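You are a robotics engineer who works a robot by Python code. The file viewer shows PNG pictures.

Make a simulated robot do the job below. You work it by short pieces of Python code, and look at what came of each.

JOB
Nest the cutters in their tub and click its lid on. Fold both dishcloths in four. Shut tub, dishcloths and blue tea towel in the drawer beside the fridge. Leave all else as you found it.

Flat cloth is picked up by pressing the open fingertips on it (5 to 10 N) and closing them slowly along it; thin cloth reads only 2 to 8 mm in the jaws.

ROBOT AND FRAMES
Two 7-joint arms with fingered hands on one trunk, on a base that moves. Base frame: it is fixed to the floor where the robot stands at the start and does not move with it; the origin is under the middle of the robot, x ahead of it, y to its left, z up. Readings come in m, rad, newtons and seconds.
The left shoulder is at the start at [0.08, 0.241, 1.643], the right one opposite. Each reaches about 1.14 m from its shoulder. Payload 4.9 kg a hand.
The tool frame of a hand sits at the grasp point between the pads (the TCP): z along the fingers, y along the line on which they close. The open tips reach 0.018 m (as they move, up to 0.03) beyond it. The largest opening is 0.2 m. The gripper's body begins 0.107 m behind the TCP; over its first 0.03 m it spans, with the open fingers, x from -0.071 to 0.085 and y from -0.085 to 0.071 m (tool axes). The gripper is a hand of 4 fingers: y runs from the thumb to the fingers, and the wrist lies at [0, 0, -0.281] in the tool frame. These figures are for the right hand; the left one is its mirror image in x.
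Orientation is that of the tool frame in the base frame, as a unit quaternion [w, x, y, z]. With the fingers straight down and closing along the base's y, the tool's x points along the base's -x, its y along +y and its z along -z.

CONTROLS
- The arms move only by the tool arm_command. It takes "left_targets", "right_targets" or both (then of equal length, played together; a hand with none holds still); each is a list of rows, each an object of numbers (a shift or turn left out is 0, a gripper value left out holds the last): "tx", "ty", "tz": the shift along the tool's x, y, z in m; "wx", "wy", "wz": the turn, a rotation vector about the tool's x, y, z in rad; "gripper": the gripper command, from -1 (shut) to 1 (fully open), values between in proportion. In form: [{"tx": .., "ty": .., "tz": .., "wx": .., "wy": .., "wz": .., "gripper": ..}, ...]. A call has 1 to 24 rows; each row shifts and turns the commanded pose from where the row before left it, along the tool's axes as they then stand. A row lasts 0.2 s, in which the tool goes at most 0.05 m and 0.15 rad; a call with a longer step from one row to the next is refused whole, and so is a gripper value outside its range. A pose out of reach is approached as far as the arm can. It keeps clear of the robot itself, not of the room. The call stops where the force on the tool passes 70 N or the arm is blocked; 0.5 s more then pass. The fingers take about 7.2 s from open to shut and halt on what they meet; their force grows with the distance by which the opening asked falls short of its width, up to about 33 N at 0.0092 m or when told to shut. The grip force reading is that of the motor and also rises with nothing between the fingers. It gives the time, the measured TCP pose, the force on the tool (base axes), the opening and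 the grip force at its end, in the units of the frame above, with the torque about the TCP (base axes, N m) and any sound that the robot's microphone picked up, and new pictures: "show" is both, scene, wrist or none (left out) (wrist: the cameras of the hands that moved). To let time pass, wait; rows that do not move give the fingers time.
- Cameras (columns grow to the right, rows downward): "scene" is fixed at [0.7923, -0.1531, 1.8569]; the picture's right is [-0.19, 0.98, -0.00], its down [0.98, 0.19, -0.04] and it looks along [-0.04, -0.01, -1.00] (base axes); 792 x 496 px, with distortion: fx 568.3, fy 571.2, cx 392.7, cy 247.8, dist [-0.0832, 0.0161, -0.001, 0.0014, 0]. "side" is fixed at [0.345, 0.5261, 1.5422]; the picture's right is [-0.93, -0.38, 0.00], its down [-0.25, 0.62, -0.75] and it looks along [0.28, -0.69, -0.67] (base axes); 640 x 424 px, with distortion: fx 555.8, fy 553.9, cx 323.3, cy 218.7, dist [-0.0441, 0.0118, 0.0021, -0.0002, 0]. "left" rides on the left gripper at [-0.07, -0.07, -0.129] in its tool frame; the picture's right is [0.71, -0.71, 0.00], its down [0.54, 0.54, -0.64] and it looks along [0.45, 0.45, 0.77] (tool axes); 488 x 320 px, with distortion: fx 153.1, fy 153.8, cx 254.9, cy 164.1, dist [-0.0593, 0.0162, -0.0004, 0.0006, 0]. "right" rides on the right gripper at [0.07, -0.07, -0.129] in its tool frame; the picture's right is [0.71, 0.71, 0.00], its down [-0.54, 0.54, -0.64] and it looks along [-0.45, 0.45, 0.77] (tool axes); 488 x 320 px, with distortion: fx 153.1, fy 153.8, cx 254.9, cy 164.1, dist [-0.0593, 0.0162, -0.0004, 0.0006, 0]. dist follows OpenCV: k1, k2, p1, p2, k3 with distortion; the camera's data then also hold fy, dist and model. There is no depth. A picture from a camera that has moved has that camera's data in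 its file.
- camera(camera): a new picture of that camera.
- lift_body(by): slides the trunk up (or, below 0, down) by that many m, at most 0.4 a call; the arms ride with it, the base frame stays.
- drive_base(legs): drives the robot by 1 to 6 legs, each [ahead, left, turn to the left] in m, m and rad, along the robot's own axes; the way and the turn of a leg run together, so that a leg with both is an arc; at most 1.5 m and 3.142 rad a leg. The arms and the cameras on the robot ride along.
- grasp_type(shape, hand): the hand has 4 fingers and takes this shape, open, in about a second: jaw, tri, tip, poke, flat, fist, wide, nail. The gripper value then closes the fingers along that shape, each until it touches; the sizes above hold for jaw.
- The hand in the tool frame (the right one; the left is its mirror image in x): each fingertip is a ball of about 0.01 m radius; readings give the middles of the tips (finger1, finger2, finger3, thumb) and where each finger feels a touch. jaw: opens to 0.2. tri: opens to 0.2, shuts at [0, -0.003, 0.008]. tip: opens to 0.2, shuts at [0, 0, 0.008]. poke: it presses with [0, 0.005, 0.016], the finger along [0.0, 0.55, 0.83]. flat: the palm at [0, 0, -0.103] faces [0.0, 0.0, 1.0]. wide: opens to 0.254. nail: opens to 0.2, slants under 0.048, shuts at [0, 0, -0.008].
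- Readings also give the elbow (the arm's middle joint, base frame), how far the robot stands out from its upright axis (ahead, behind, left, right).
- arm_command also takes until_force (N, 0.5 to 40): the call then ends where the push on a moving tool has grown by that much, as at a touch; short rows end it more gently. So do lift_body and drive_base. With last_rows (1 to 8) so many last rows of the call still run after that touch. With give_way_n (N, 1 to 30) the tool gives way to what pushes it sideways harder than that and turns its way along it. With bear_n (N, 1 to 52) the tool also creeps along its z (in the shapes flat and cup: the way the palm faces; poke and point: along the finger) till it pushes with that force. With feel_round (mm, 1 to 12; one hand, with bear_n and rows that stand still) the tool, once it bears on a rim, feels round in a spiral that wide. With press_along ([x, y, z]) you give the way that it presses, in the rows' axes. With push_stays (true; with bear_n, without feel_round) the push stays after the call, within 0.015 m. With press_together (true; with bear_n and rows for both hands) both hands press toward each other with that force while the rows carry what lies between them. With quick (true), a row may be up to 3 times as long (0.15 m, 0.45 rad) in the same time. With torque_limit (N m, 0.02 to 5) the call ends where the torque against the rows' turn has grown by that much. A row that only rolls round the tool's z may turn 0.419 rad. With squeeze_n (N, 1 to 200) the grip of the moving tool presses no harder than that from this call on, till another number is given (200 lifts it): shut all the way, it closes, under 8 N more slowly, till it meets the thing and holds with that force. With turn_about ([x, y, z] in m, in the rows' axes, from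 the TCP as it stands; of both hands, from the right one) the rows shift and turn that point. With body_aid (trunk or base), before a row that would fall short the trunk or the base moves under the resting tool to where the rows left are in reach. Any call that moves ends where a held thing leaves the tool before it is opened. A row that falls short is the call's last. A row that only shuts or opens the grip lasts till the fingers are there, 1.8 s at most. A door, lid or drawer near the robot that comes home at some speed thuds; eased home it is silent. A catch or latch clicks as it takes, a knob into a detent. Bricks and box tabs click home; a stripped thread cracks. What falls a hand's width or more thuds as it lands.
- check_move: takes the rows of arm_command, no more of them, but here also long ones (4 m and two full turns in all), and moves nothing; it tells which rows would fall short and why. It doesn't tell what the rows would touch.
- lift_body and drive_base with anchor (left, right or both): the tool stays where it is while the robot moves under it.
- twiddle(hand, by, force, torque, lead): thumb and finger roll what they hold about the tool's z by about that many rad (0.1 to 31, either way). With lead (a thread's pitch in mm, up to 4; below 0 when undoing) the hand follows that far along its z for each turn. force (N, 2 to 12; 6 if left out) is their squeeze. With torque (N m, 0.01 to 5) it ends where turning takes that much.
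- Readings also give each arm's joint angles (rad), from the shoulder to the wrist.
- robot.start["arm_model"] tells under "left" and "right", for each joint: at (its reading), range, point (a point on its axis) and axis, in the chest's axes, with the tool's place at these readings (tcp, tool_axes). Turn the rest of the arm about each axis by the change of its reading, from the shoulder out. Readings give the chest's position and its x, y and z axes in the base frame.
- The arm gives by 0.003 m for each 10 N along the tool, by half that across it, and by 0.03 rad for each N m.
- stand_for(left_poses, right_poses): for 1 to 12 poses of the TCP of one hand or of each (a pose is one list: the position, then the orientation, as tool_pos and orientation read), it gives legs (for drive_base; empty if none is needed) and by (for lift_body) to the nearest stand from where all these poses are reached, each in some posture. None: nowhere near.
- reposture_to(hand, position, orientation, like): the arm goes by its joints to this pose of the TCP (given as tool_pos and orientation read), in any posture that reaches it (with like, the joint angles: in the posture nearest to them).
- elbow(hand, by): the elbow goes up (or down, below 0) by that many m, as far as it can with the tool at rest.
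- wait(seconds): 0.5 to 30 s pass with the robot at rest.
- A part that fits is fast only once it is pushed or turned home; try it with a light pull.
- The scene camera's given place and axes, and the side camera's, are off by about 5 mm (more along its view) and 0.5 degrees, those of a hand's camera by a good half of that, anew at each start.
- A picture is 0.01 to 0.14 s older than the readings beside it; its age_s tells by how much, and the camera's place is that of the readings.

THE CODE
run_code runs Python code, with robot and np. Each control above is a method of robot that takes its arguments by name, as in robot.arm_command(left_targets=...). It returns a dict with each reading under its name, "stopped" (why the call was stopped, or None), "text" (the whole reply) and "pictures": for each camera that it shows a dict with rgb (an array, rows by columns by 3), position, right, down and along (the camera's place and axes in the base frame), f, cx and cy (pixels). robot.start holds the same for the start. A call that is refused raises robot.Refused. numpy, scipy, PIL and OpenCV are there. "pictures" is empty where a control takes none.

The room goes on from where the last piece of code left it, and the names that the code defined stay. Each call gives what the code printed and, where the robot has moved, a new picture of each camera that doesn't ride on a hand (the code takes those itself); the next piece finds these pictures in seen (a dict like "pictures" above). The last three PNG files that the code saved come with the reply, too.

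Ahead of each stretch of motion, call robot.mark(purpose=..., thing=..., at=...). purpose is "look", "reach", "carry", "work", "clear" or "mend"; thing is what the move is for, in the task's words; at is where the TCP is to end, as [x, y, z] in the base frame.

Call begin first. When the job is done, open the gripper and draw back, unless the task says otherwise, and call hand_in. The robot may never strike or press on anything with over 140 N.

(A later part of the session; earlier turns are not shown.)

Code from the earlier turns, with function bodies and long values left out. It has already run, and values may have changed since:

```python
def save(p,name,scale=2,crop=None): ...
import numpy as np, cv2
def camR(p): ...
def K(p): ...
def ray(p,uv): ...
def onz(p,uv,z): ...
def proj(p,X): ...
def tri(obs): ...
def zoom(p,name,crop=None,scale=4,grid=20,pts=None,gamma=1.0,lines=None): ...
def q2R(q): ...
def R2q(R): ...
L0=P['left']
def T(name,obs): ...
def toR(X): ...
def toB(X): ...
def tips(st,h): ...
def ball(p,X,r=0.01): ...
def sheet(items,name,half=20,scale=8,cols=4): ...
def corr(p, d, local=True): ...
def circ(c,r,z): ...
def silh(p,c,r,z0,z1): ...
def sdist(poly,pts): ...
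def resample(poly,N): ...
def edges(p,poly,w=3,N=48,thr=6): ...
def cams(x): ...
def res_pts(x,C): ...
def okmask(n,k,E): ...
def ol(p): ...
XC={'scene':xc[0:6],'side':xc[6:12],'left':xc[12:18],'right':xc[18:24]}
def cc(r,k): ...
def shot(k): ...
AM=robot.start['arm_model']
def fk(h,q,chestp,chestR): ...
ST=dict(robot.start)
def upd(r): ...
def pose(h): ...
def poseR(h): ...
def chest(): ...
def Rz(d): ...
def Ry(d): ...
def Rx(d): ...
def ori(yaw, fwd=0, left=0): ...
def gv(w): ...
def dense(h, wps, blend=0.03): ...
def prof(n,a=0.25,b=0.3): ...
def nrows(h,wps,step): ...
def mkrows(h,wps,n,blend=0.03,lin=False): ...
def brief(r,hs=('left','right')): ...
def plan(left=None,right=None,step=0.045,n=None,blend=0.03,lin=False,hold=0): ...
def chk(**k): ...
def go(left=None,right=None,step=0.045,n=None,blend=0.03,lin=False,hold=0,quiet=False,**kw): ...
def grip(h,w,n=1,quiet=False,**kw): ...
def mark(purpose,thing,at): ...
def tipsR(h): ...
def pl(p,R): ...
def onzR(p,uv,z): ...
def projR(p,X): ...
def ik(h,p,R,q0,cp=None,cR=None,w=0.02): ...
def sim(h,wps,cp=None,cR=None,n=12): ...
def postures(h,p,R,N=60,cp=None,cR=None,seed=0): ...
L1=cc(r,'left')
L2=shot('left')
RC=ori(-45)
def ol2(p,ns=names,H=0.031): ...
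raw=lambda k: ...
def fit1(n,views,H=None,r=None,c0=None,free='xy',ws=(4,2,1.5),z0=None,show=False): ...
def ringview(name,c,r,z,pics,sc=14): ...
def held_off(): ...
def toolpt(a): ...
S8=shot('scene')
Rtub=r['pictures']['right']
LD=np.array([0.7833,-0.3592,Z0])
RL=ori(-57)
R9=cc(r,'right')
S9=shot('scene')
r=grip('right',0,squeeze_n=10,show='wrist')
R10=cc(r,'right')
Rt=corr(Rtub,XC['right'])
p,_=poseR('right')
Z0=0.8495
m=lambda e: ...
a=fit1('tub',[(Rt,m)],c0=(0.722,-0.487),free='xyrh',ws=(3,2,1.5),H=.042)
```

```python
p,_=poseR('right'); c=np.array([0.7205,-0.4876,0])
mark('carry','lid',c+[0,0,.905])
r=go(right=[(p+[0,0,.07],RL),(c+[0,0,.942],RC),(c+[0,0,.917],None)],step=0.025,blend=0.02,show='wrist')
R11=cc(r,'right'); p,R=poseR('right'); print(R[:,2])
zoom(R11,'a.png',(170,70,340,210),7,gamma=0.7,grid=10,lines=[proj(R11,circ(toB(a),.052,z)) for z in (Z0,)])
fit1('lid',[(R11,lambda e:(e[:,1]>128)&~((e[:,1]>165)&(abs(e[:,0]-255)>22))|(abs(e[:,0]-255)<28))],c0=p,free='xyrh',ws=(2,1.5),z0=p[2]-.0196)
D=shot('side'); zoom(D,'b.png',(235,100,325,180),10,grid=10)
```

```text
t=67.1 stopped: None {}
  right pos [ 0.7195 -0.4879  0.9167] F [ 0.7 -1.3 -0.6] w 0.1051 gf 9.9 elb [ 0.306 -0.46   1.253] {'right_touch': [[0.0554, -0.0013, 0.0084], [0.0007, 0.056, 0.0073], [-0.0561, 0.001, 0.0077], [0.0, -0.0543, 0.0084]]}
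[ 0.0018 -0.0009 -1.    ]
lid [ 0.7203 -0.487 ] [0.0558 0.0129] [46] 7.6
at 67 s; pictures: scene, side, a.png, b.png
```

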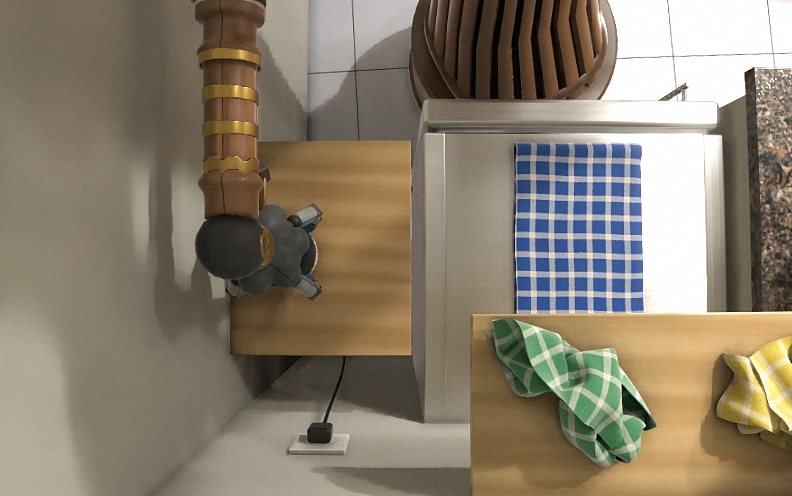

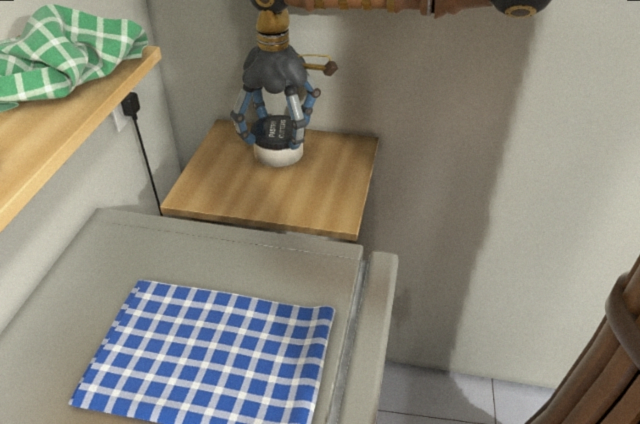

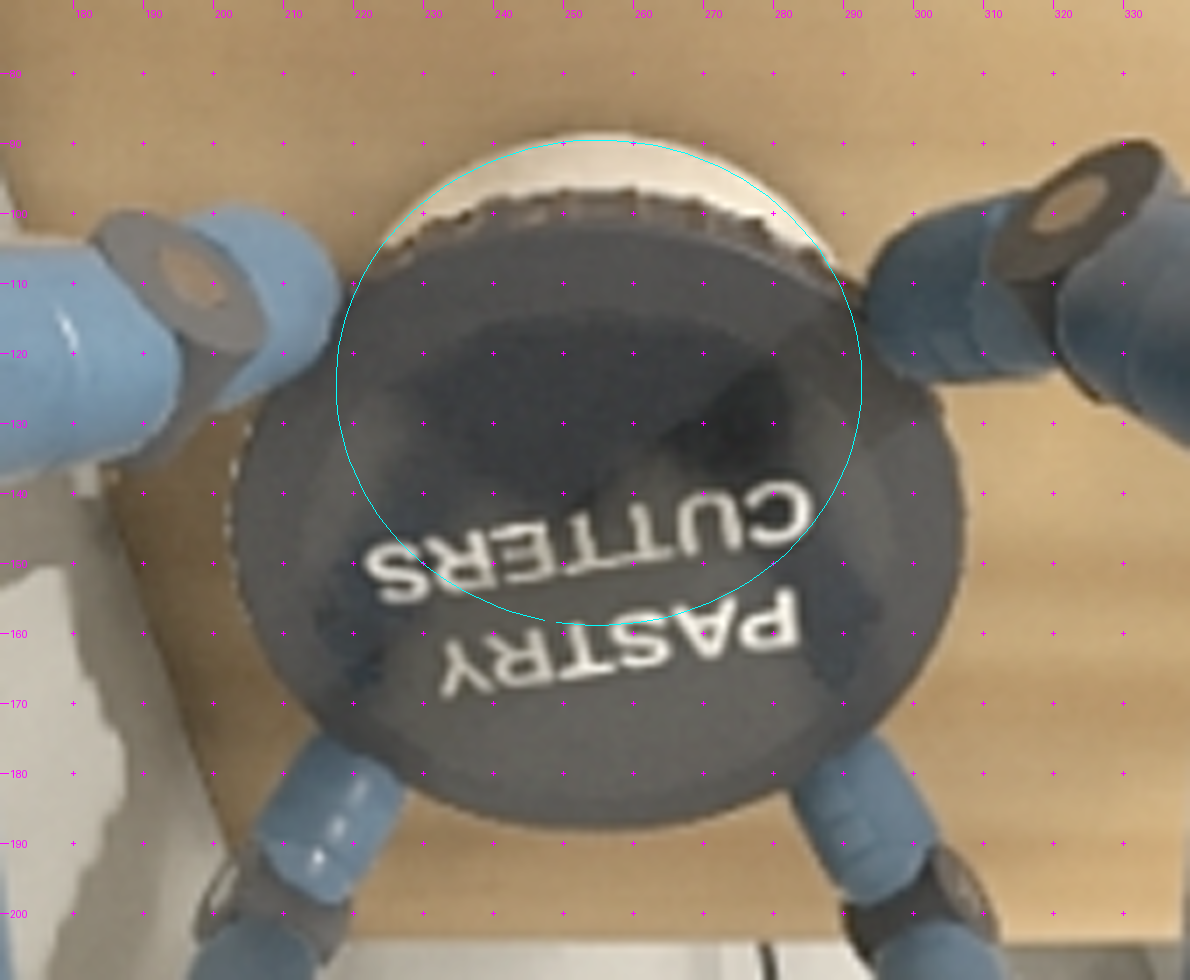

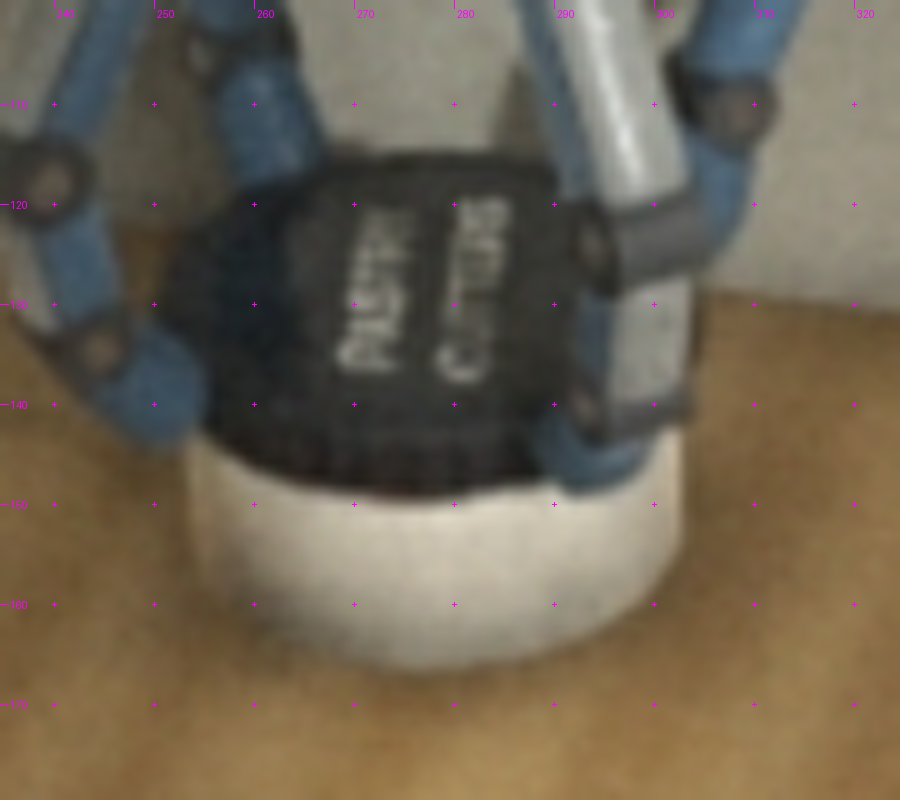

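```python
p,_=poseR('right')
mark('work','lid',[0.7202,-0.4878,0.90])
r=go(right=[(p+[.0007,.0001,-.003],RC),(p+[.0007,.0001,-.018],None)],n=8,lin=True,blend=0,until_force=6,show='wrist')
print(r['right_fingertips'],r['right_ft_torque']); print([l for l in r['text'].split('\n') if not l.startswith(('left','right','chest'))])
zoom(cc(r,'right'),'a.png',(170,70,340,210),6,gamma=0.7,grid=10)
```

```text
t=69.8 stopped: stopped in row 8 (right hand): the force on the tool changed by as much as was asked; the commanded pose now lies on the row's line, as far along as the tool got {}
  right pos [ 0.7208 -0.4879  0.9007] F [-1.2 -1.   3. ] w 0.1051 gf 10.1 elb [ 0.311 -0.457  1.25 ] {'right_touch': [[0.0551, -0.0011, 0.0079], [0.0021, 0.0555, 0.0077], [-0.0546, 0.0012, 0.0079], [-0.0016, -0.0555, 0.0083]]}
[[0.0619, -0.0002, 0.0078], [-0.0005, 0.0632, 0.0076], [-0.0626, 0.0001, 0.0089], [-0.0004, -0.0628, 0.0081]] [0.25, -0.21, -0.07]
['time_s: 69.8', 'trunk travel left (down, up): [-0.58, 0.26]', 'robot x, y, heading: [0.0837, 0.0592, 0.654]', 'stands out: [0.42, 0.3, 0.66, 0.86]', "stopped in row 8 (right hand): the force on the tool changed by as much as was asked; the commanded pose now lies on the row's line, as far along as the tool got"]
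at 70 s; pictures: scene, side, a.png
```

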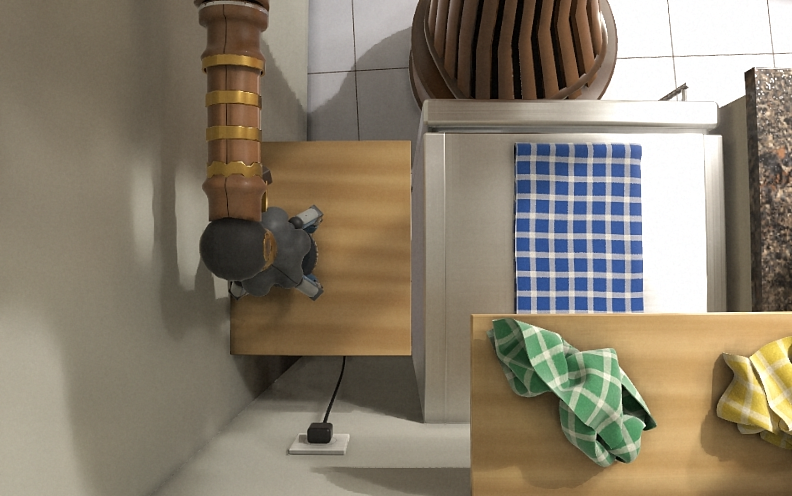

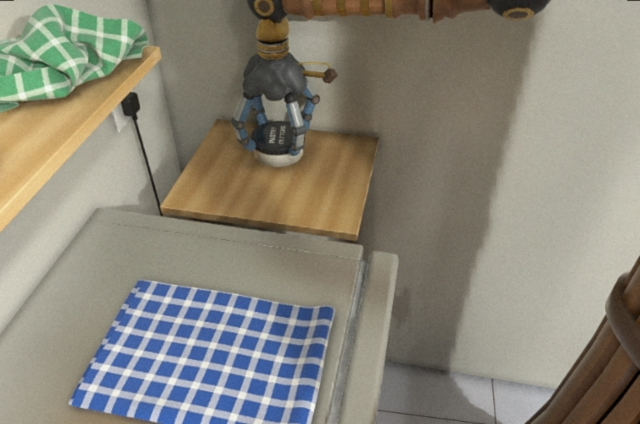

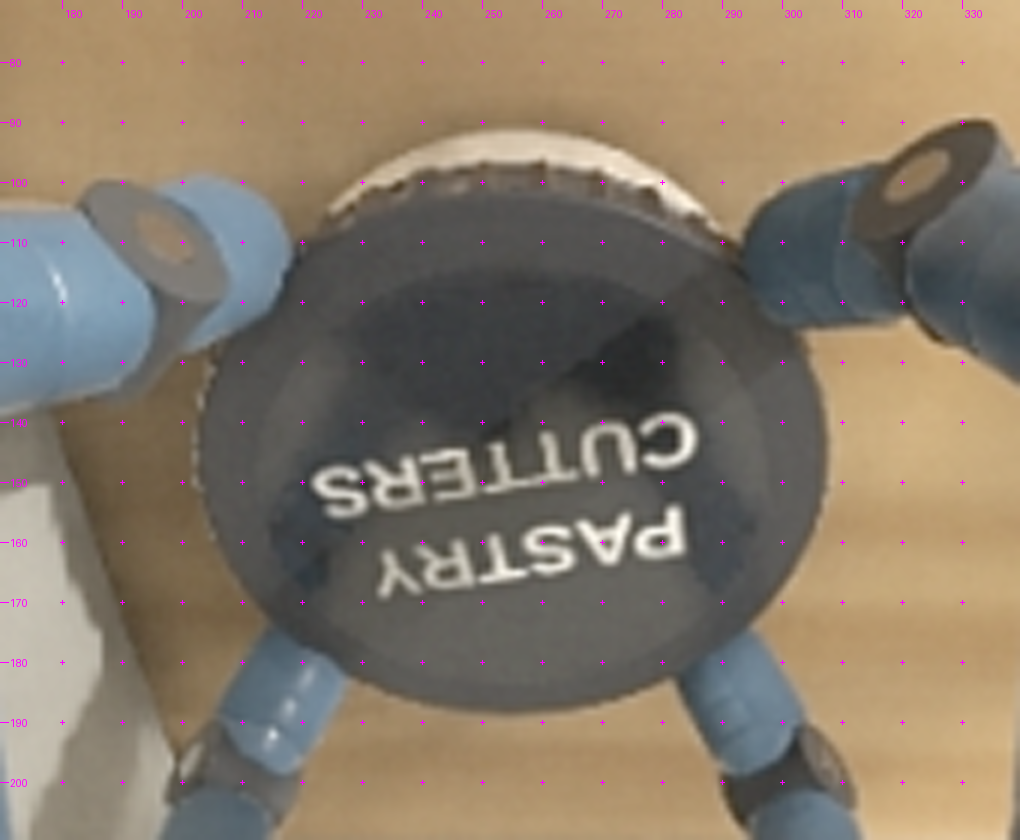

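```python
def extra(r): print([l for l in r['text'].split('\n') if not l.startswith(('left_','right_','chest','trunk','stands','robot x'))])
r=grip('right',0,n=10,squeeze_n=20,bear_n=30,show='wrist'); extra(r); print(r['right_fingertips'],r['right_ft_torque'])
zoom(cc(r,'right'),'a.png',(170,70,340,210),6,gamma=0.7,grid=10)
```

```text
t=71.9 stopped: None {'heard': 'snap'}
  right pos [ 0.7204 -0.4875  0.895 ] F [-2.2 -1.8 29.4] w 0.1043 gf 19.5 elb [ 0.313 -0.456  1.249] {'right_touch': [[0.0537, -0.0001, 0.0059], [0.0011, 0.0555, 0.0061], [-0.0549, 0.0005, 0.0051], [-0.0002, -0.0542, 0.006]]}
['time_s: 71.9', "right joints allow a turn about the tool's z of: [4.189, -2.443]", 'heard: snap']
[[0.0608, 0.0002, 0.0071], [-0.0005, 0.0618, 0.007], [-0.0611, -0.0002, 0.0069], [0.0001, -0.06, 0.007]] [0.22, -0.11, -0.08]
at 72 s; pictures: scene, side, a.png
```

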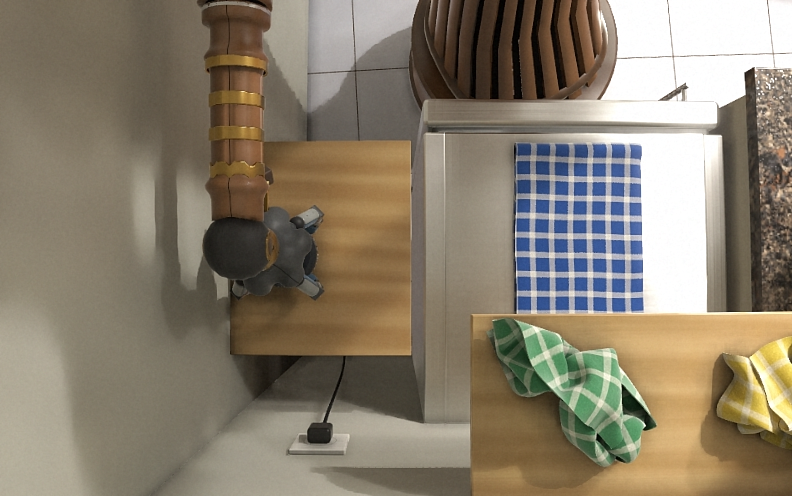

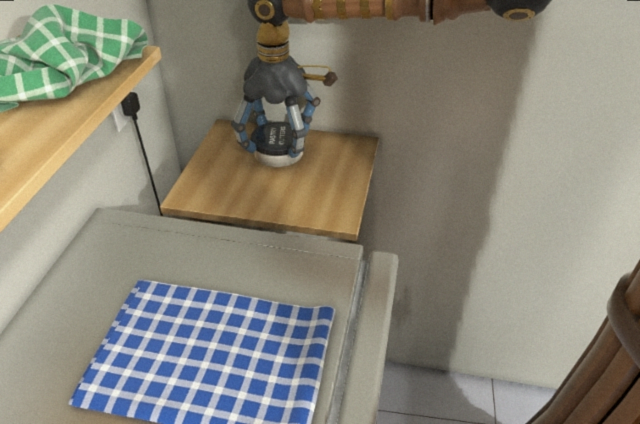

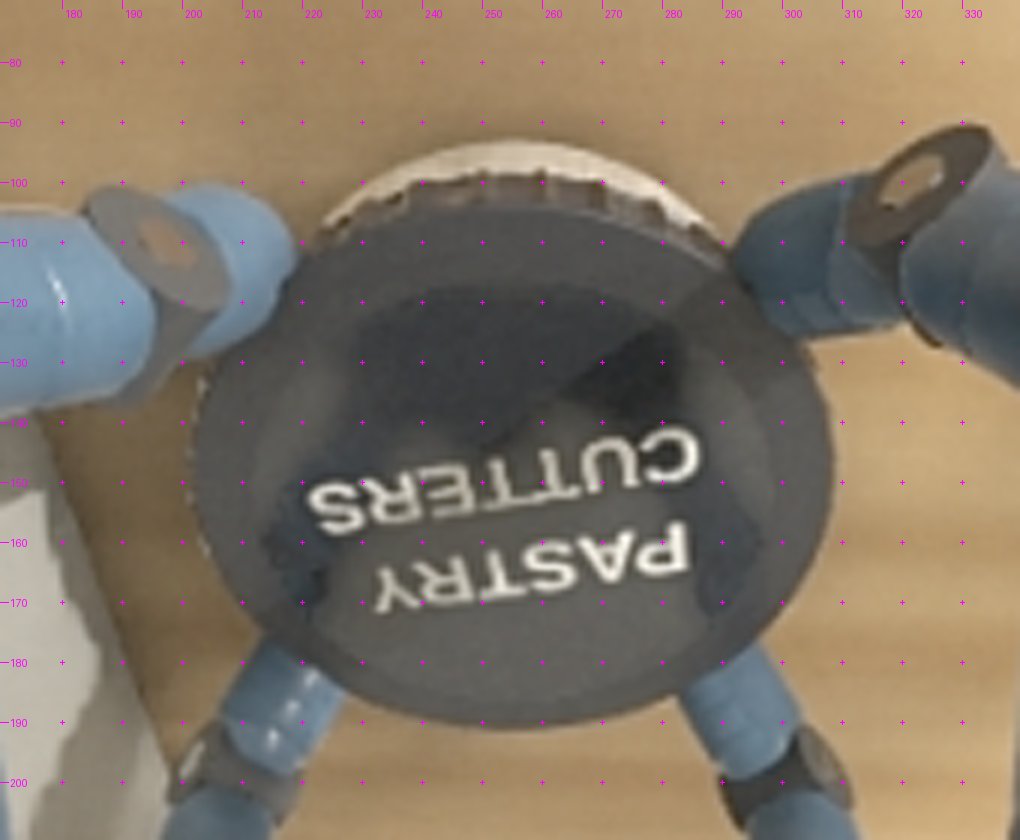

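```python
zoom(L1,'a.png',(190,110,350,180),9,grid=10,gamma=2)
zoom(L2,'b.png',(165,135,345,205),8,grid=10,gamma=2)
L3=shot('left'); zoom(L3,'c.png',None,3,grid=40,gamma=1.5)
```

```text
at 72 s; pictures: a.png, b.png, c.png
```

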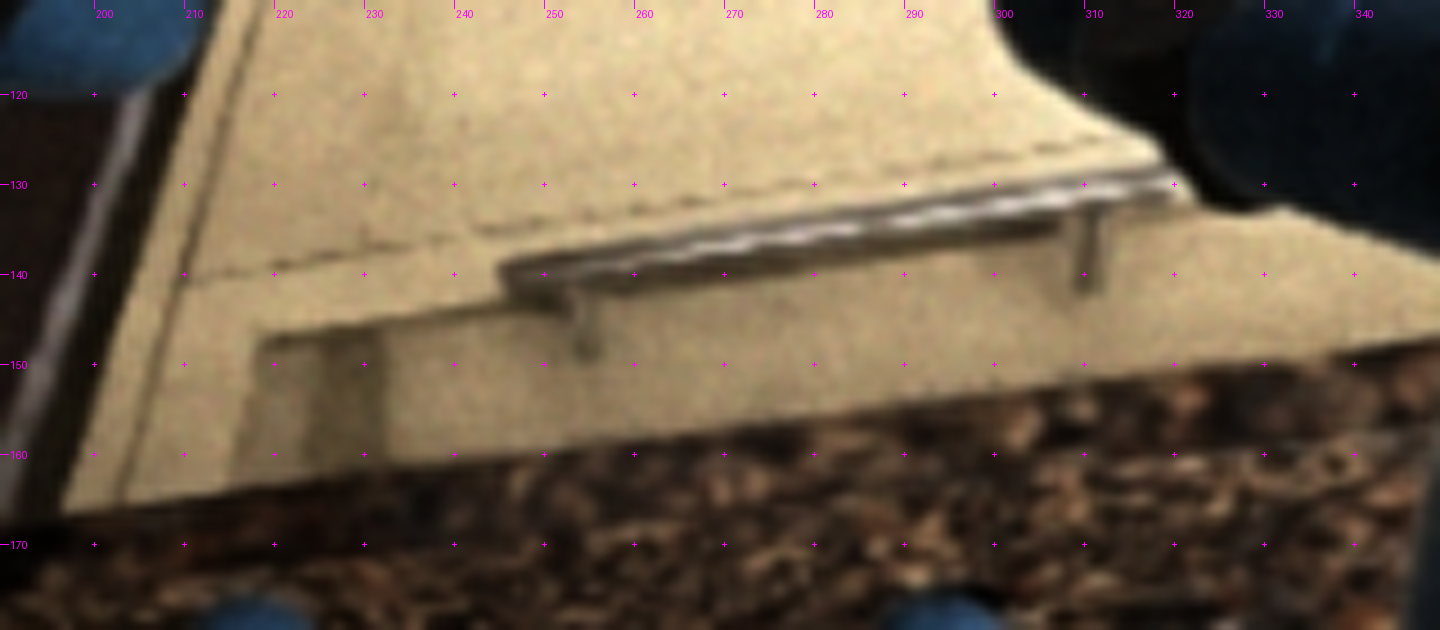

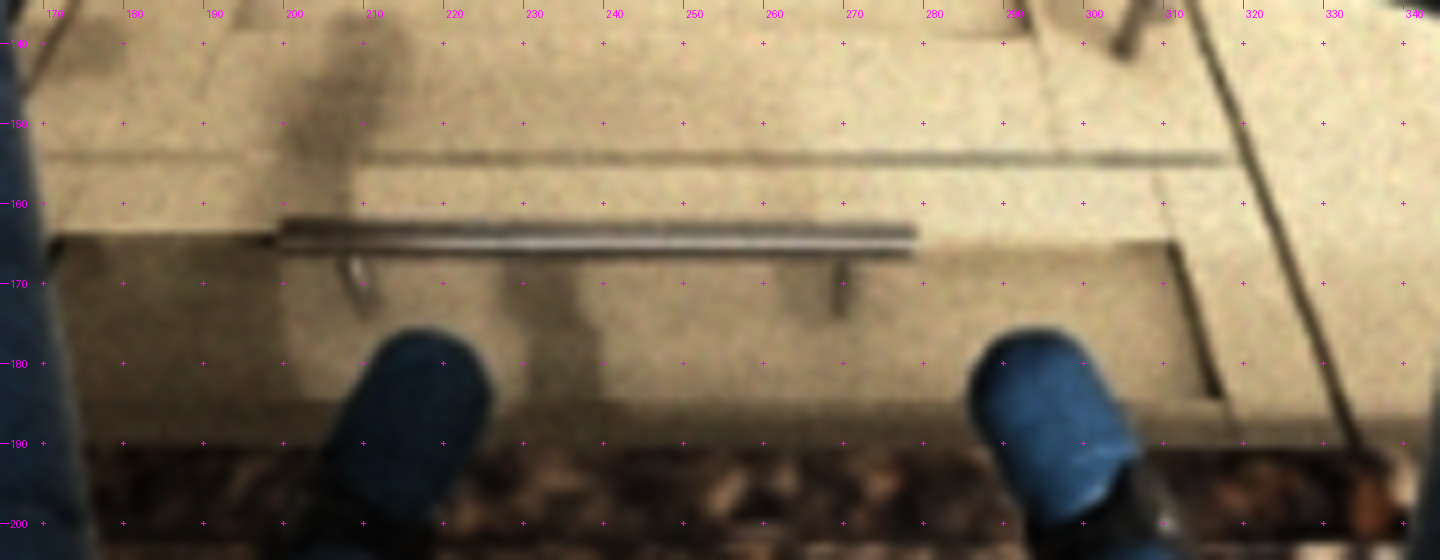

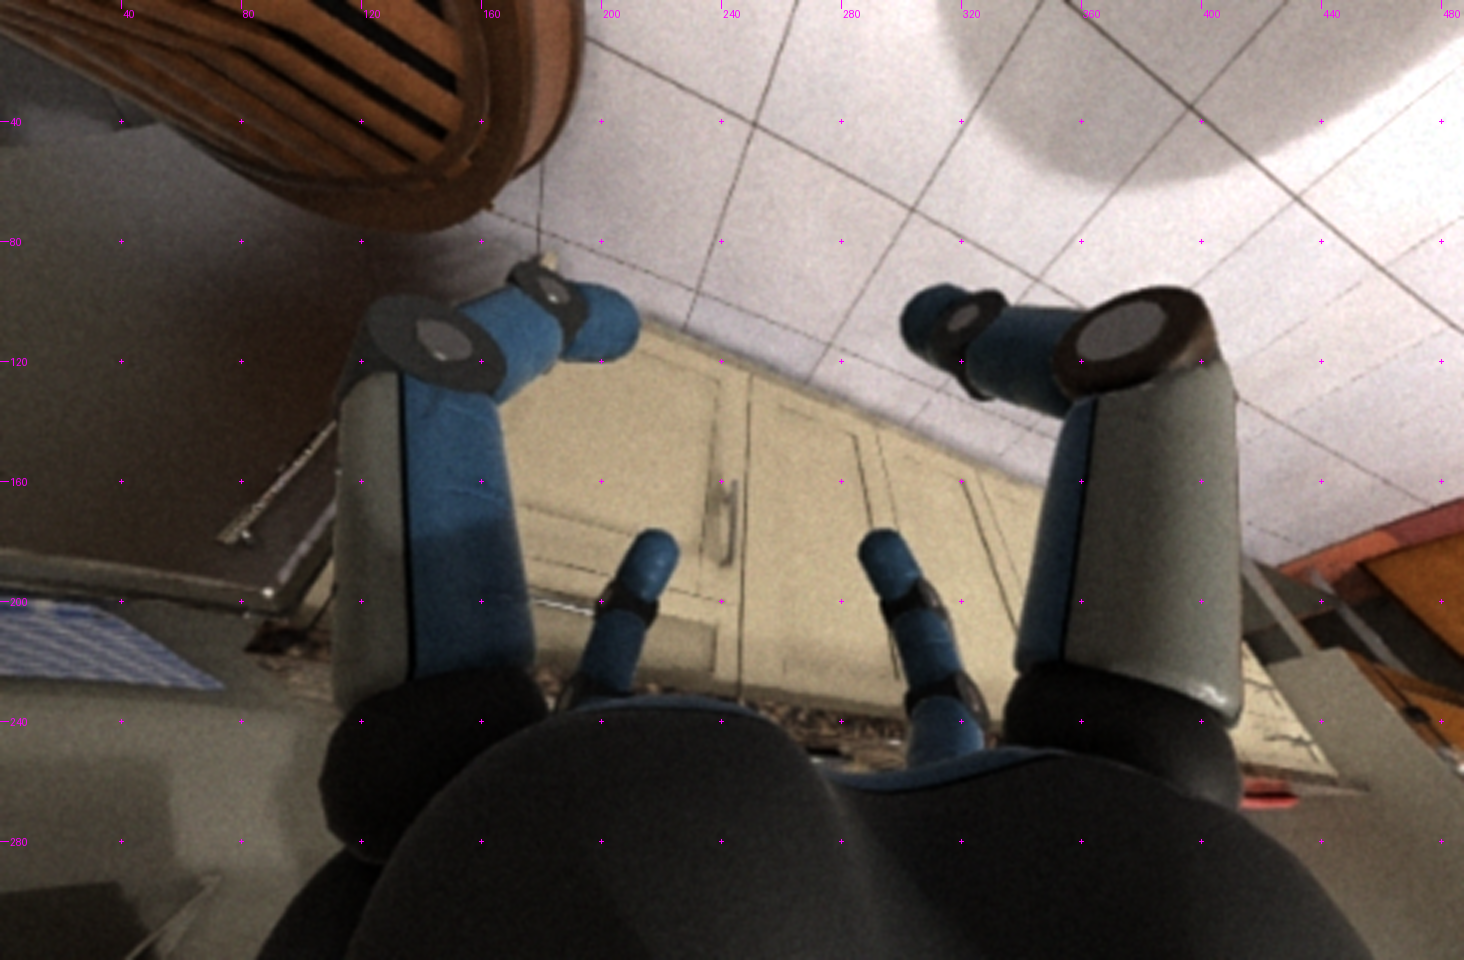

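```python
def TR(name,obs):
    X,e=tri(obs); print(name,toR(X),e); return toR(X)
def onu(p,uv,u):
    d=toR(ray(p,uv)[0]); o=toR(p['position']); return o+d*(u-o[0])/d[0]
TR('bar right end',[(L1,(245.3,140.7)),(L2,(199.3,164.0))])
TR('post base R',[(L1,(254.6,148.5)),(L2,(210.4,173))])
TR('post base L',[(L1,(310.2,141.5)),(L2,(269.5,173.7))])
TR('post top L',[(L1,(310.2,131.3)),(L2,(269.8,165))])
TR('front lower left',[(L2,(319.5,154.5)),(L3,(247,201))])
TR('panel corner',[(L2,(311.5,165)),(L3,(238.5,208.5))])
TR('panel corner r',[(L2,(172,164)),(L1,(218,147.3))])
zoom(L3,'a.png',(165,175,265,240),12,grid=10,gamma=1.2)
for u in (0.41,0.42,0.43): print(u,onu(L1,(209.5,141),u),onu(L2,(319.5,154.5),u),onu(L2,(334,190),u),onu(L2,(316.5,184.5),u))
```

```text
bar right end [0.404  0.4839 0.8021] [array([-0.1, -0.1]), array([0.1, 0.1])]
post base R [0.4369 0.505  0.805 ] [array([0.2, 0.1]), array([-0.2, -0.1])]
post base L [0.4392 0.6642 0.8044] [array([0.1, 0.1]), array([-0.1, -0.1])]
post top L [0.4031 0.6618 0.8037] [array([0.2, 0.1]), array([-0.2, -0.2])]
front lower left [0.4452 0.8263 0.7269] [array([0.7, 0.1]), array([-0.4, -0.2])]
panel corner [0.4374 0.786  0.7751] [array([0.2, 0. ]), array([-0.1, -0.1])]
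panel corner r [0.4471 0.3807 0.7658] [array([-0.3, -0.3]), array([0.3, 0.2])]
0.41 [0.41   0.3672 0.7721] [0.41   0.8033 0.76  ] [0.41   0.8075 0.8717] [0.41   0.77   0.8568]
0.42 [0.42   0.3602 0.7596] [0.42   0.8092 0.7505] [0.42   0.8136 0.8658] [0.42   0.7749 0.8505]
0.43 [0.43   0.3532 0.747 ] [0.43   0.8152 0.741 ] [0.43   0.8196 0.86  ] [0.43   0.7797 0.8442]
at 72 s; pictures: a.png
```

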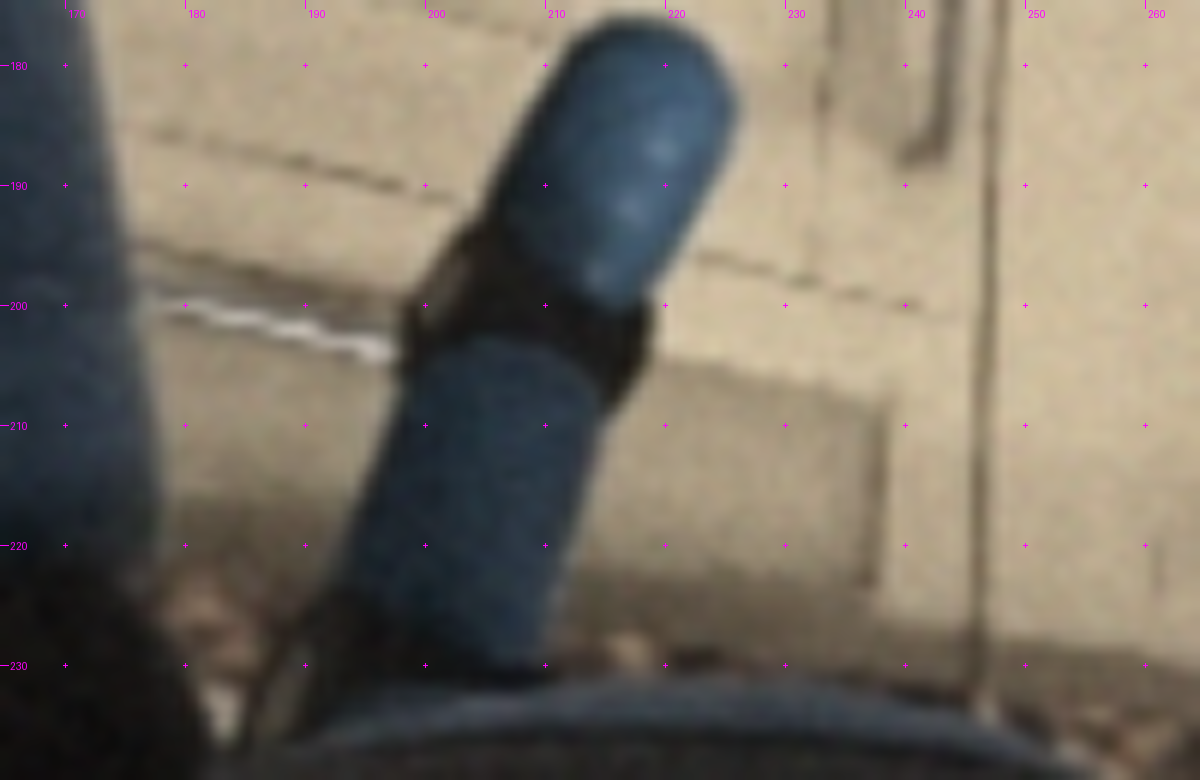

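```python
HB=np.array([0.403,0.584,0.803]); RH=ori(-135,70); ax=RH[:,2]; print(ax)
W=[(HB-0.07*ax,RH,0.06),(HB+0.004*ax,None)]
chk(left=W); sim('left',W,n=6)
W2=W+[(HB+[-.36,0,0],ori(-135,55))]
chk(left=W2); sim('left',W2,n=10)
p,_=poseR('right')
W3=[(p+[0,0,.09],RC),((0.52,0.0,1.0),ori(10)),((0.42,0.3,1.0),ori(40)),((0.25,0.47,0.97),ori(45)),((0.25,0.47,0.83),None)]
chk(right=W3); sim('right',W3,n=14)
```

```text
[ 0.9397  0.     -0.342 ]
14 rows: every row is in reach
left fingertips at the last pose, as now bent (base frame): [[0.289, 0.599, 0.753], [0.322, 0.606, 0.846], [0.304, 0.703, 0.846], [0.27, 0.697, 0.753]]
[0.   0.62 0.92] [-0.63  0.42  2.43  2.13  0.01 -1.92 -2.66] 0.0 [0.21 0.3  1.14]
[0.1  0.61 0.9 ] [-0.63  0.52  2.48  2.04  0.18 -1.93 -2.78] 0.0 [0.25 0.29 1.16]
[0.19 0.6  0.87] [-0.62  0.57  2.51  1.87  0.33 -1.92 -2.9 ] 0.0 [0.27 0.29 1.17]
[0.29 0.59 0.84] [-0.64  0.55  2.49  1.61  0.49 -1.89 -3.  ] 0.0 [0.26 0.29 1.16]
[0.37 0.58 0.81] [-0.76  0.48  2.42  1.39  0.68 -1.74 -3.  ] 0.0 [0.23 0.27 1.15]
[0.41 0.58 0.8 ] [-0.77  0.48  2.37  1.33  0.7  -1.64 -3.  ] 0.0 [0.23 0.27 1.15]
24 rows: left hand would fall short: row 18, 19, 21, 24 (row 18: joint 3, 7 at its end (1 is at the shoulder); short by 0.021 m and 0.017 rad; another posture of the arm reaches the last pose; with body_aid the robot looks for a place from which the rows are in reach)
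left fingertips at the last pose, as now bent (base frame): [[-0.08, 0.528, 0.759], [-0.025, 0.539, 0.84], [-0.043, 0.636, 0.84], [-0.099, 0.625, 0.759]]
[-0.01  0.62  0.93] [-0.63  0.41  2.42  2.13  0.   -1.92 -2.65] 0.0 [0.2  0.3  1.14]
[0.07 0.61 0.91] [-0.63  0.49  2.47  2.07  0.12 -1.93 -2.74] 0.0 [0.24 0.29 1.15]
[0.17 0.6  0.88] [-0.62  0.56  2.51  1.92  0.29 -1.93 -2.87] 0.0 [0.26 0.29 1.17]
[0.27 0.59 0.85] [-0.61  0.57  2.49  1.67  0.44 -1.91 -3.  ] 0.0 [0.27 0.29 1.17]
[0.37 0.58 0.81] [-0.76  0.48  2.42  1.39  0.69 -1.73 -3.  ] 0.0 [0.23 0.27 1.15]
[0.34 0.58 0.8 ] [-0.78  0.44  2.45  1.4   0.67 -1.74 -3.  ] 0.0 [0.22 0.27 1.14]
[0.23 0.58 0.8 ] [-0.82  0.35  2.57  1.46  0.67 -1.85 -3.  ] 0.001 [0.17 0.28 1.13]
[0.14 0.58 0.8 ] [-0.75  0.25  2.57  1.46  0.64 -1.94 -3.  ] 0.111 [0.13 0.3  1.12]
[0.07 0.58 0.8 ] [-0.72  0.16  2.57  1.44  0.63 -1.98 -3.  ] 0.171 [0.1  0.31 1.11]
[0.04 0.58 0.8 ] [-0.7   0.12  2.57  1.42  0.63 -1.99 -3.  ] 0.2 [0.08 0.31 1.11]
38 rows: right hand would fall short: row 15, 16, 17, 18 (row 15: joint 1, 6 at its end (1 is at the shoulder); short by 0.071 m and 0.105 rad; another posture of the arm reaches the last pose; with body_aid the robot looks for a place from which the rows are in reach)
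right fingertips at the last pose, as now bent (base frame): [[0.121, 0.458, 0.818], [0.103, 0.544, 0.818], [0.189, 0.56, 0.818], [0.204, 0.475, 0.818]]
[ 0.72 -0.49  0.94] [-1.11 -0.84  1.52  1.56  0.84 -1.53 -0.76] 0.0 [ 0.31 -0.47  1.26]
[ 0.71 -0.47  0.99] [-1.07 -0.87  1.52  1.7   0.87 -1.62 -0.73] 0.0 [ 0.3  -0.47  1.27]
[ 0.68 -0.38  0.99] [-0.99 -0.84  1.37  1.92  0.83 -1.66 -0.72] 0.0 [ 0.27 -0.47  1.26]
[ 0.63 -0.27  0.99] [-0.97 -0.83  1.17  2.14  0.76 -1.69 -0.68] 0.0 [ 0.26 -0.46  1.25]
[ 0.58 -0.16  1.  ] [-1.05 -0.8   1.    2.3   0.66 -1.75 -0.62] 0.0 [ 0.28 -0.44  1.24]
[ 0.54 -0.05  1.  ] [-1.22 -0.7   0.89  2.37  0.55 -1.84 -0.56] 0.0 [ 0.33 -0.4   1.21]
[0.5  0.07 1.  ] [-1.47 -0.52  0.89  2.33  0.43 -1.95 -0.58] 0.0 [ 0.37 -0.31  1.16]
[0.46 0.18 1.  ] [-1.87 -0.34  1.09  2.2   0.34 -2.01 -0.64] 0.035 [ 0.39 -0.21  1.14]
[0.42 0.29 1.  ] [-1.87  0.12  1.18  2.   -0.12 -2.01 -1.16] 0.142 [ 0.25 -0.06  1.12]
[0.34 0.38 0.99] [-1.81  0.33  1.03  1.81 -0.3  -1.96 -1.16] 0.0 [0.19 0.01 1.15]
[0.27 0.45 0.97] [-1.79  0.47  0.95  1.58 -0.39 -1.85 -1.1 ] 0.0 [0.15 0.06 1.18]
[0.25 0.47 0.91] [-1.77  0.49  0.95  1.42 -0.39 -1.71 -1.06] 0.0 [0.15 0.07 1.18]
[0.25 0.47 0.86] [-1.75  0.47  0.95  1.29 -0.38 -1.58 -1.04] 0.0 [0.16 0.07 1.18]
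[0.25 0.47 0.83] [-1.73  0.48  0.95  1.21 -0.38 -1.51 -1.04] 0.0 [0.16 0.07 1.18]
at 72 s; pictures: scene, side
```

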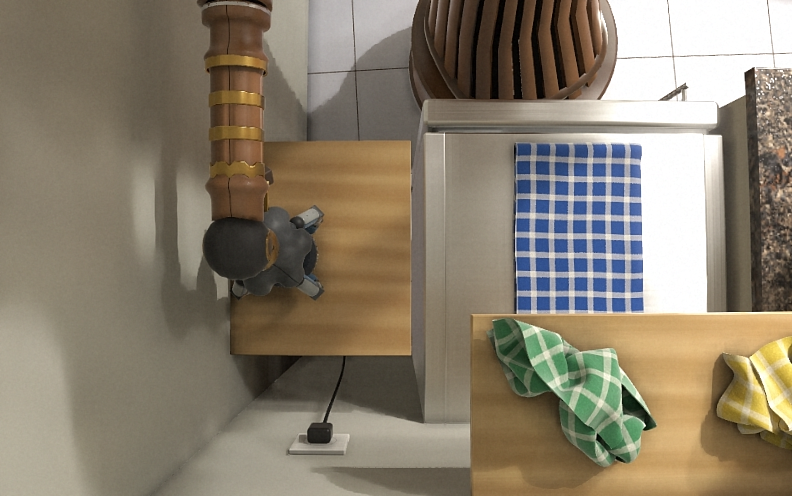

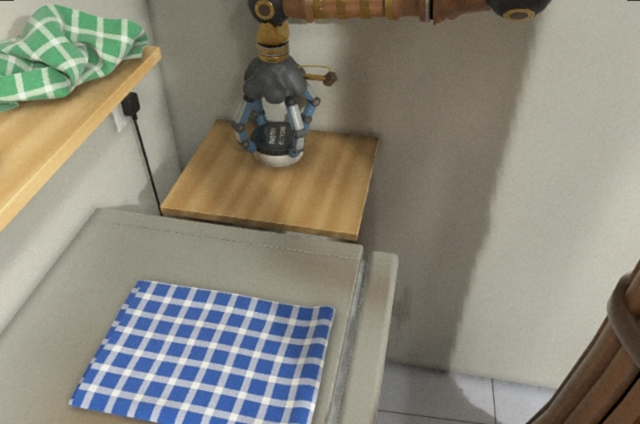

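```python
q0=np.array(ST['left_joint angles']); lim=np.array(AM['left']['range'])
pre=HB-0.09*ax
for yaw in (-135,-45):
    Rr=ori(yaw,70)
    for m,q,el in postures('left',pre,Rr,50)[:22]:
        if el[0]>0.1: continue
        Pp=[fk('left',q0+t*(q-q0),*chest()) for t in np.linspace(0,1,11)]
        X=np.array([toR(a) for a,b,c in Pp])
        qq=q; mm=9
        for uu,f in ((0,70),(-.12,65),(-.24,60),(-.36,55)):
            qq,e,el2=ik('left',HB+[uu,0,0],ori(yaw,f),qq); mm=min(mm,np.min(np.minimum(qq-lim[:,0],lim[:,1]-qq)))
        print(yaw,round(m,2),q.round(2),el.round(2),'min',X.min(0).round(2),'max',X.max(0).round(2),'pull',round(mm,2),el2.round(2))
```

```text
-135 0.8 [ 0.37 -0.32  0.44  1.47 -1.67  1.21  0.48] [-0.03  0.23  1.13] min [-0.23  0.58  0.83] max [0.32 1.02 1.17] pull 0.5 [-0.1   0.22  1.15]
-135 0.74 [ 0.52 -0.31  0.36  1.47 -1.72  1.27  0.48] [-0.01  0.22  1.12] min [-0.24  0.58  0.83] max [0.32 1.01 1.18] pull 0.37 [-0.06  0.23  1.13]
-135 0.71 [ 0.61 -0.3   0.31  1.47 -1.75  1.29  0.47] [-0.    0.22  1.12] min [-0.25  0.58  0.83] max [0.32 1.01 1.18] pull 0.3 [-0.03  0.24  1.12]
-135 0.7 [ 0.64 -0.29  0.29  1.47 -1.76  1.3   0.47] [0.   0.22 1.12] min [-0.25  0.58  0.83] max [0.32 1.01 1.18] pull 0.27 [-0.02  0.24  1.12]
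-135 0.7 [ 0.64 -0.29  0.29  1.47 -1.76  1.3   0.47] [0.   0.22 1.12] min [-0.25  0.58  0.83] max [0.32 1.01 1.18] pull 0.27 [-0.02  0.24  1.12]
-135 0.65 [-0.29 -0.5   0.68  1.47 -1.3   0.88  0.45] [-0.14  0.29  1.15] min [-0.16  0.58  0.83] max [0.32 1.02 1.13] pull 0.37 [-0.24  0.27  1.22]
-135 0.65 [ 0.81 -0.28  0.18  1.47 -1.82  1.36  0.46] [0.02 0.22 1.12] min [-0.27  0.58  0.83] max [0.32 1.01 1.19] pull 0.19 [0.01 0.25 1.12]
-135 0.65 [-0.3  -0.5   0.69  1.47 -1.29  0.87  0.45] [-0.14  0.29  1.15] min [-0.16  0.58  0.83] max [0.32 1.02 1.13] pull 0.36 [-0.25  0.27  1.23]
-135 0.52 [ 1.28 -0.28 -0.12  1.47 -1.95  1.49  0.41] [0.07 0.22 1.12] min [-0.31  0.58  0.83] max [0.32 0.99 1.21] pull 0.11 [0.05 0.27 1.11]
-135 0.52 [-0.6  -0.64  0.69  1.47 -0.96  0.67  0.31] [-0.18  0.35  1.18] min [-0.12  0.58  0.83] max [0.35 1.02 1.1 ] pull 0.21 [-0.29  0.33  1.27]
-135 0.5 [ 1.35 -0.28 -0.16  1.47 -1.97  1.51  0.41] [0.08 0.22 1.12] min [-0.31  0.58  0.83] max [0.32 0.99 1.21] pull 0.1 [0.05 0.28 1.11]
-135 0.39 [-0.85 -0.77  0.64  1.47 -0.48  0.52  0.01] [-0.2   0.43  1.21] min [-0.08  0.58  0.83] max [0.37 1.   1.06] pull 0.08 [-0.31  0.4   1.32]
-135 0.36 [-0.91 -0.79  0.62  1.47 -0.34  0.5  -0.08] [-0.2   0.44  1.22] min [-0.07  0.58  0.83] max [0.38 1.   1.06] pull 0.05 [-0.31  0.42  1.33]
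-135 0.34 [-0.12 -0.44  0.65  1.47  1.71 -0.98 -2.66] [-0.11  0.27  1.14] min [-0.05  0.58  0.83] max [0.32 0.84 0.99] pull 0.27 [-0.21  0.25  1.2 ]
-135 0.34 [ 0.49 -0.31  0.38  1.47  1.43 -1.25 -2.66] [-0.02  0.22  1.12] min [-0.05  0.58  0.83] max [0.32 0.83 0.97] pull 0.22 [-0.07  0.22  1.13]
-135 0.33 [-0.17 -0.45  0.66  1.47  1.74 -0.95 -2.67] [-0.11  0.27  1.14] min [-0.05  0.58  0.83] max [0.33 0.84 0.99] pull 0.26 [-0.22  0.25  1.21]
-135 0.33 [ 0.7  -0.29  0.26  1.47  1.36 -1.32 -2.68] [0.01 0.22 1.12] min [-0.05  0.58  0.83] max [0.32 0.82 0.97] pull 0.14 [-0.01  0.24  1.12]
-135 0.31 [ 0.96 -0.28  0.09  1.47  1.28 -1.4  -2.7 ] [0.04 0.22 1.12] min [-0.05  0.58  0.83] max [0.32 0.82 0.97] pull 0.07 [0.03 0.26 1.11]
-135 0.3 [ 1.05 -0.27  0.03  1.47  1.26 -1.42 -2.7 ] [0.05 0.22 1.12] min [-0.05  0.58  0.83] max [0.32 0.82 0.97] pull 0.06 [0.03 0.27 1.11]
-135 0.28 [-1.06 -0.87  0.56  1.47  0.1   0.48 -0.4 ] [-0.2   0.5   1.25] min [-0.06  0.58  0.83] max [0.42 0.97 1.04] pull 0.0 [-0.31  0.46  1.34]
-135 0.25 [-1.13 -0.9   0.53  1.47  0.29  0.49 -0.54] [-0.19  0.52  1.26] min [-0.05  0.58  0.83] max [0.43 0.96 1.04] pull 0.0 [-0.31  0.46  1.34]
-135 0.22 [-1.2  -0.94  0.5   1.47  0.48  0.52 -0.68] [-0.19  0.54  1.27] min [-0.05  0.58  0.83] max [0.45 0.95 1.04] pull 0.0 [-0.31  0.46  1.34]
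-45 0.79 [ 0.18 -0.36  0.54  1.47  1.55 -1.13 -1.08] [-0.06  0.24  1.13] min [-0.05  0.58  0.83] max [0.32 0.83 0.98] pull 0.6 [-0.15  0.22  1.17]
-45 0.78 [ 0.41 -0.32  0.42  1.47 -1.68  1.23  2.05] [-0.03  0.23  1.12] min [-0.24  0.58  0.83] max [0.32 1.02 1.17] pull 0.47 [-0.09  0.22  1.14]
-45 0.75 [-0.01 -0.4   0.61  1.47  1.64 -1.04 -1.08] [-0.09  0.25  1.14] min [-0.05  0.58  0.83] max [0.32 0.84 0.98] pull 0.5 [-0.19  0.24  1.19]
-45 0.72 [ 0.58 -0.3   0.32  1.47 -1.74  1.29  2.04] [-0.01  0.22  1.12] min [-0.25  0.58  0.83] max [0.32 1.01 1.18] pull 0.31 [-0.04  0.23  1.13]
-45 0.69 [ 0.69 -0.29  0.26  1.47 -1.78  1.32  2.04] [0.01 0.22 1.12] min [-0.26  0.58  0.83] max [0.32 1.01 1.18] pull 0.24 [-0.01  0.24  1.12]
-45 0.68 [ 0.72 -0.29  0.24  1.47 -1.79  1.33  2.03] [0.01 0.22 1.12] min [-0.26  0.58  0.83] max [0.32 1.01 1.19] pull 0.23 [-0.    0.25  1.12]
-45 0.67 [ 0.75 -0.29  0.22  1.47  1.35 -1.34 -1.11] [0.01 0.22 1.12] min [-0.05  0.58  0.83] max [0.32 0.82 0.97] pull 0.21 [0.   0.25 1.12]
-45 0.67 [-0.25 -0.48  0.68  1.47  1.8  -0.91 -1.11] [-0.13  0.28  1.15] min [-0.05  0.58  0.83] max [0.33 0.84 1.  ] pull 0.39 [-0.24  0.26  1.22]
-45 0.63 [ 0.89 -0.28  0.14  1.47 -1.84  1.38  2.02] [0.03 0.22 1.12] min [-0.27  0.58  0.83] max [0.32 1.01 1.19] pull 0.17 [0.02 0.26 1.11]
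-45 0.61 [ 0.94 -0.28  0.1   1.47  1.29 -1.39 -1.12] [0.03 0.22 1.12] min [-0.05  0.58  0.83] max [0.32 0.82 0.97] pull 0.16 [0.03 0.26 1.11]
-45 0.6 [-0.43 -0.56  0.7   1.47 -1.18  0.79  1.98] [-0.16  0.32  1.16] min [-0.14  0.58  0.83] max [0.33 1.02 1.12] pull 0.3 [-0.27  0.29  1.24]
-45 0.59 [-0.45 -0.57  0.7   1.47 -1.15  0.77  1.97] [-0.16  0.32  1.17] min [-0.14  0.58  0.83] max [0.33 1.02 1.12] pull 0.29 [-0.27  0.29  1.25]
-45 0.56 [ 1.12 -0.27 -0.01  1.47  1.24 -1.44 -1.14] [0.05 0.22 1.12] min [-0.05  0.58  0.83] max [0.32 0.82 0.97] pull 0.13 [0.04 0.27 1.11]
-45 0.48 [ 1.38 -0.28 -0.18  1.47 -1.98  1.52  1.97] [0.08 0.22 1.12] min [-0.31  0.58  0.83] max [0.32 0.99 1.21] pull 0.1 [0.05 0.28 1.11]
-45 0.42 [ 1.45 -0.29 -0.22  1.47  1.14 -1.53 -1.18] [0.09 0.22 1.12] min [-0.05  0.58  0.83] max [0.32 0.8  0.97] pull 0.09 [0.05 0.28 1.11]
-45 0.31 [-1.   -0.84  0.59  1.47 -0.08  0.48  1.3 ] [-0.2   0.48  1.24] min [-0.06  0.58  0.83] max [0.4  0.98 1.04] pull 0.01 [-0.31  0.46  1.34]
-45 0.23 [-1.18 -0.92  0.51  1.47  0.41  0.51  0.94] [-0.19  0.53  1.26] min [-0.05  0.58  0.83] max [0.44 0.96 1.04] pull 0.0 [-0.31  0.46  1.34]
-45 0.19 [-1.26 -0.96  0.47  1.47  0.62  0.55  0.8 ] [-0.18  0.56  1.27] min [-0.05  0.58  0.83] max [0.47 0.95 1.04] pull 0.0 [-0.31  0.46  1.34]
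-45 0.18 [-1.29 -0.97  0.45  1.47 -2.45 -0.57 -2.39] [-0.17  0.57  1.28] min [-0.12  0.58  0.83] max [0.41 0.96 1.2 ] pull 0.0 [-0.28  0.5   1.34]
-45 0.15 [-1.37 -1.    0.41  1.47  0.84  0.62  0.66] [-0.16  0.59  1.29] min [-0.05  0.58  0.83] max [0.5  0.93 1.05] pull 0.0 [-0.31  0.46  1.34]
-45 0.14 [-1.38 -1.01  0.4   1.47  0.87  0.63  0.64] [-0.15  0.59  1.29] min [-0.05  0.58  0.83] max [0.51 0.93 1.05] pull 0.0 [-0.31  0.46  1.34]
at 72 s; pictures: none, as the robot has not moved
```

```python
print('table foot',onzR(L0,(294,215),0),'shadow',onzR(L3,(380,60),0),onzR(L3,(315,10),0))
p,_=poseR('right')
mark('carry','tub',[0.70,-0.47,0.975])
r=go(right=[(p+[0,0,.05],RC),([0.70,-0.46,0.985],None)],step=0.02,squeeze_n=14,show='wrist'); extra(r)
D=shot('side'); zoom(D,'a.png',(225,60,335,180),8,grid=10)
```

```text
table foot [-0.8584  1.2776  0.    ] shadow [-0.2408  1.3679  0.    ] [-0.2214  0.8651  0.    ]
t=73.8 stopped: None {}
  right pos [ 0.6996 -0.4609  0.9723] F [ 0.1 -1.8 -2.2] w 0.1045 gf 14.3 elb [ 0.282 -0.47   1.262] {'right_touch': [[0.0555, -0.0006, 0.0058], [0.0009, 0.0561, 0.0056], [-0.0566, 0.0003, 0.0065], [-0.001, -0.0553, 0.0059]]}
['time_s: 73.8', "right joints allow a turn about the tool's z of: [4.189, -2.443]"]
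at 74 s; pictures: scene, side, a.png
```

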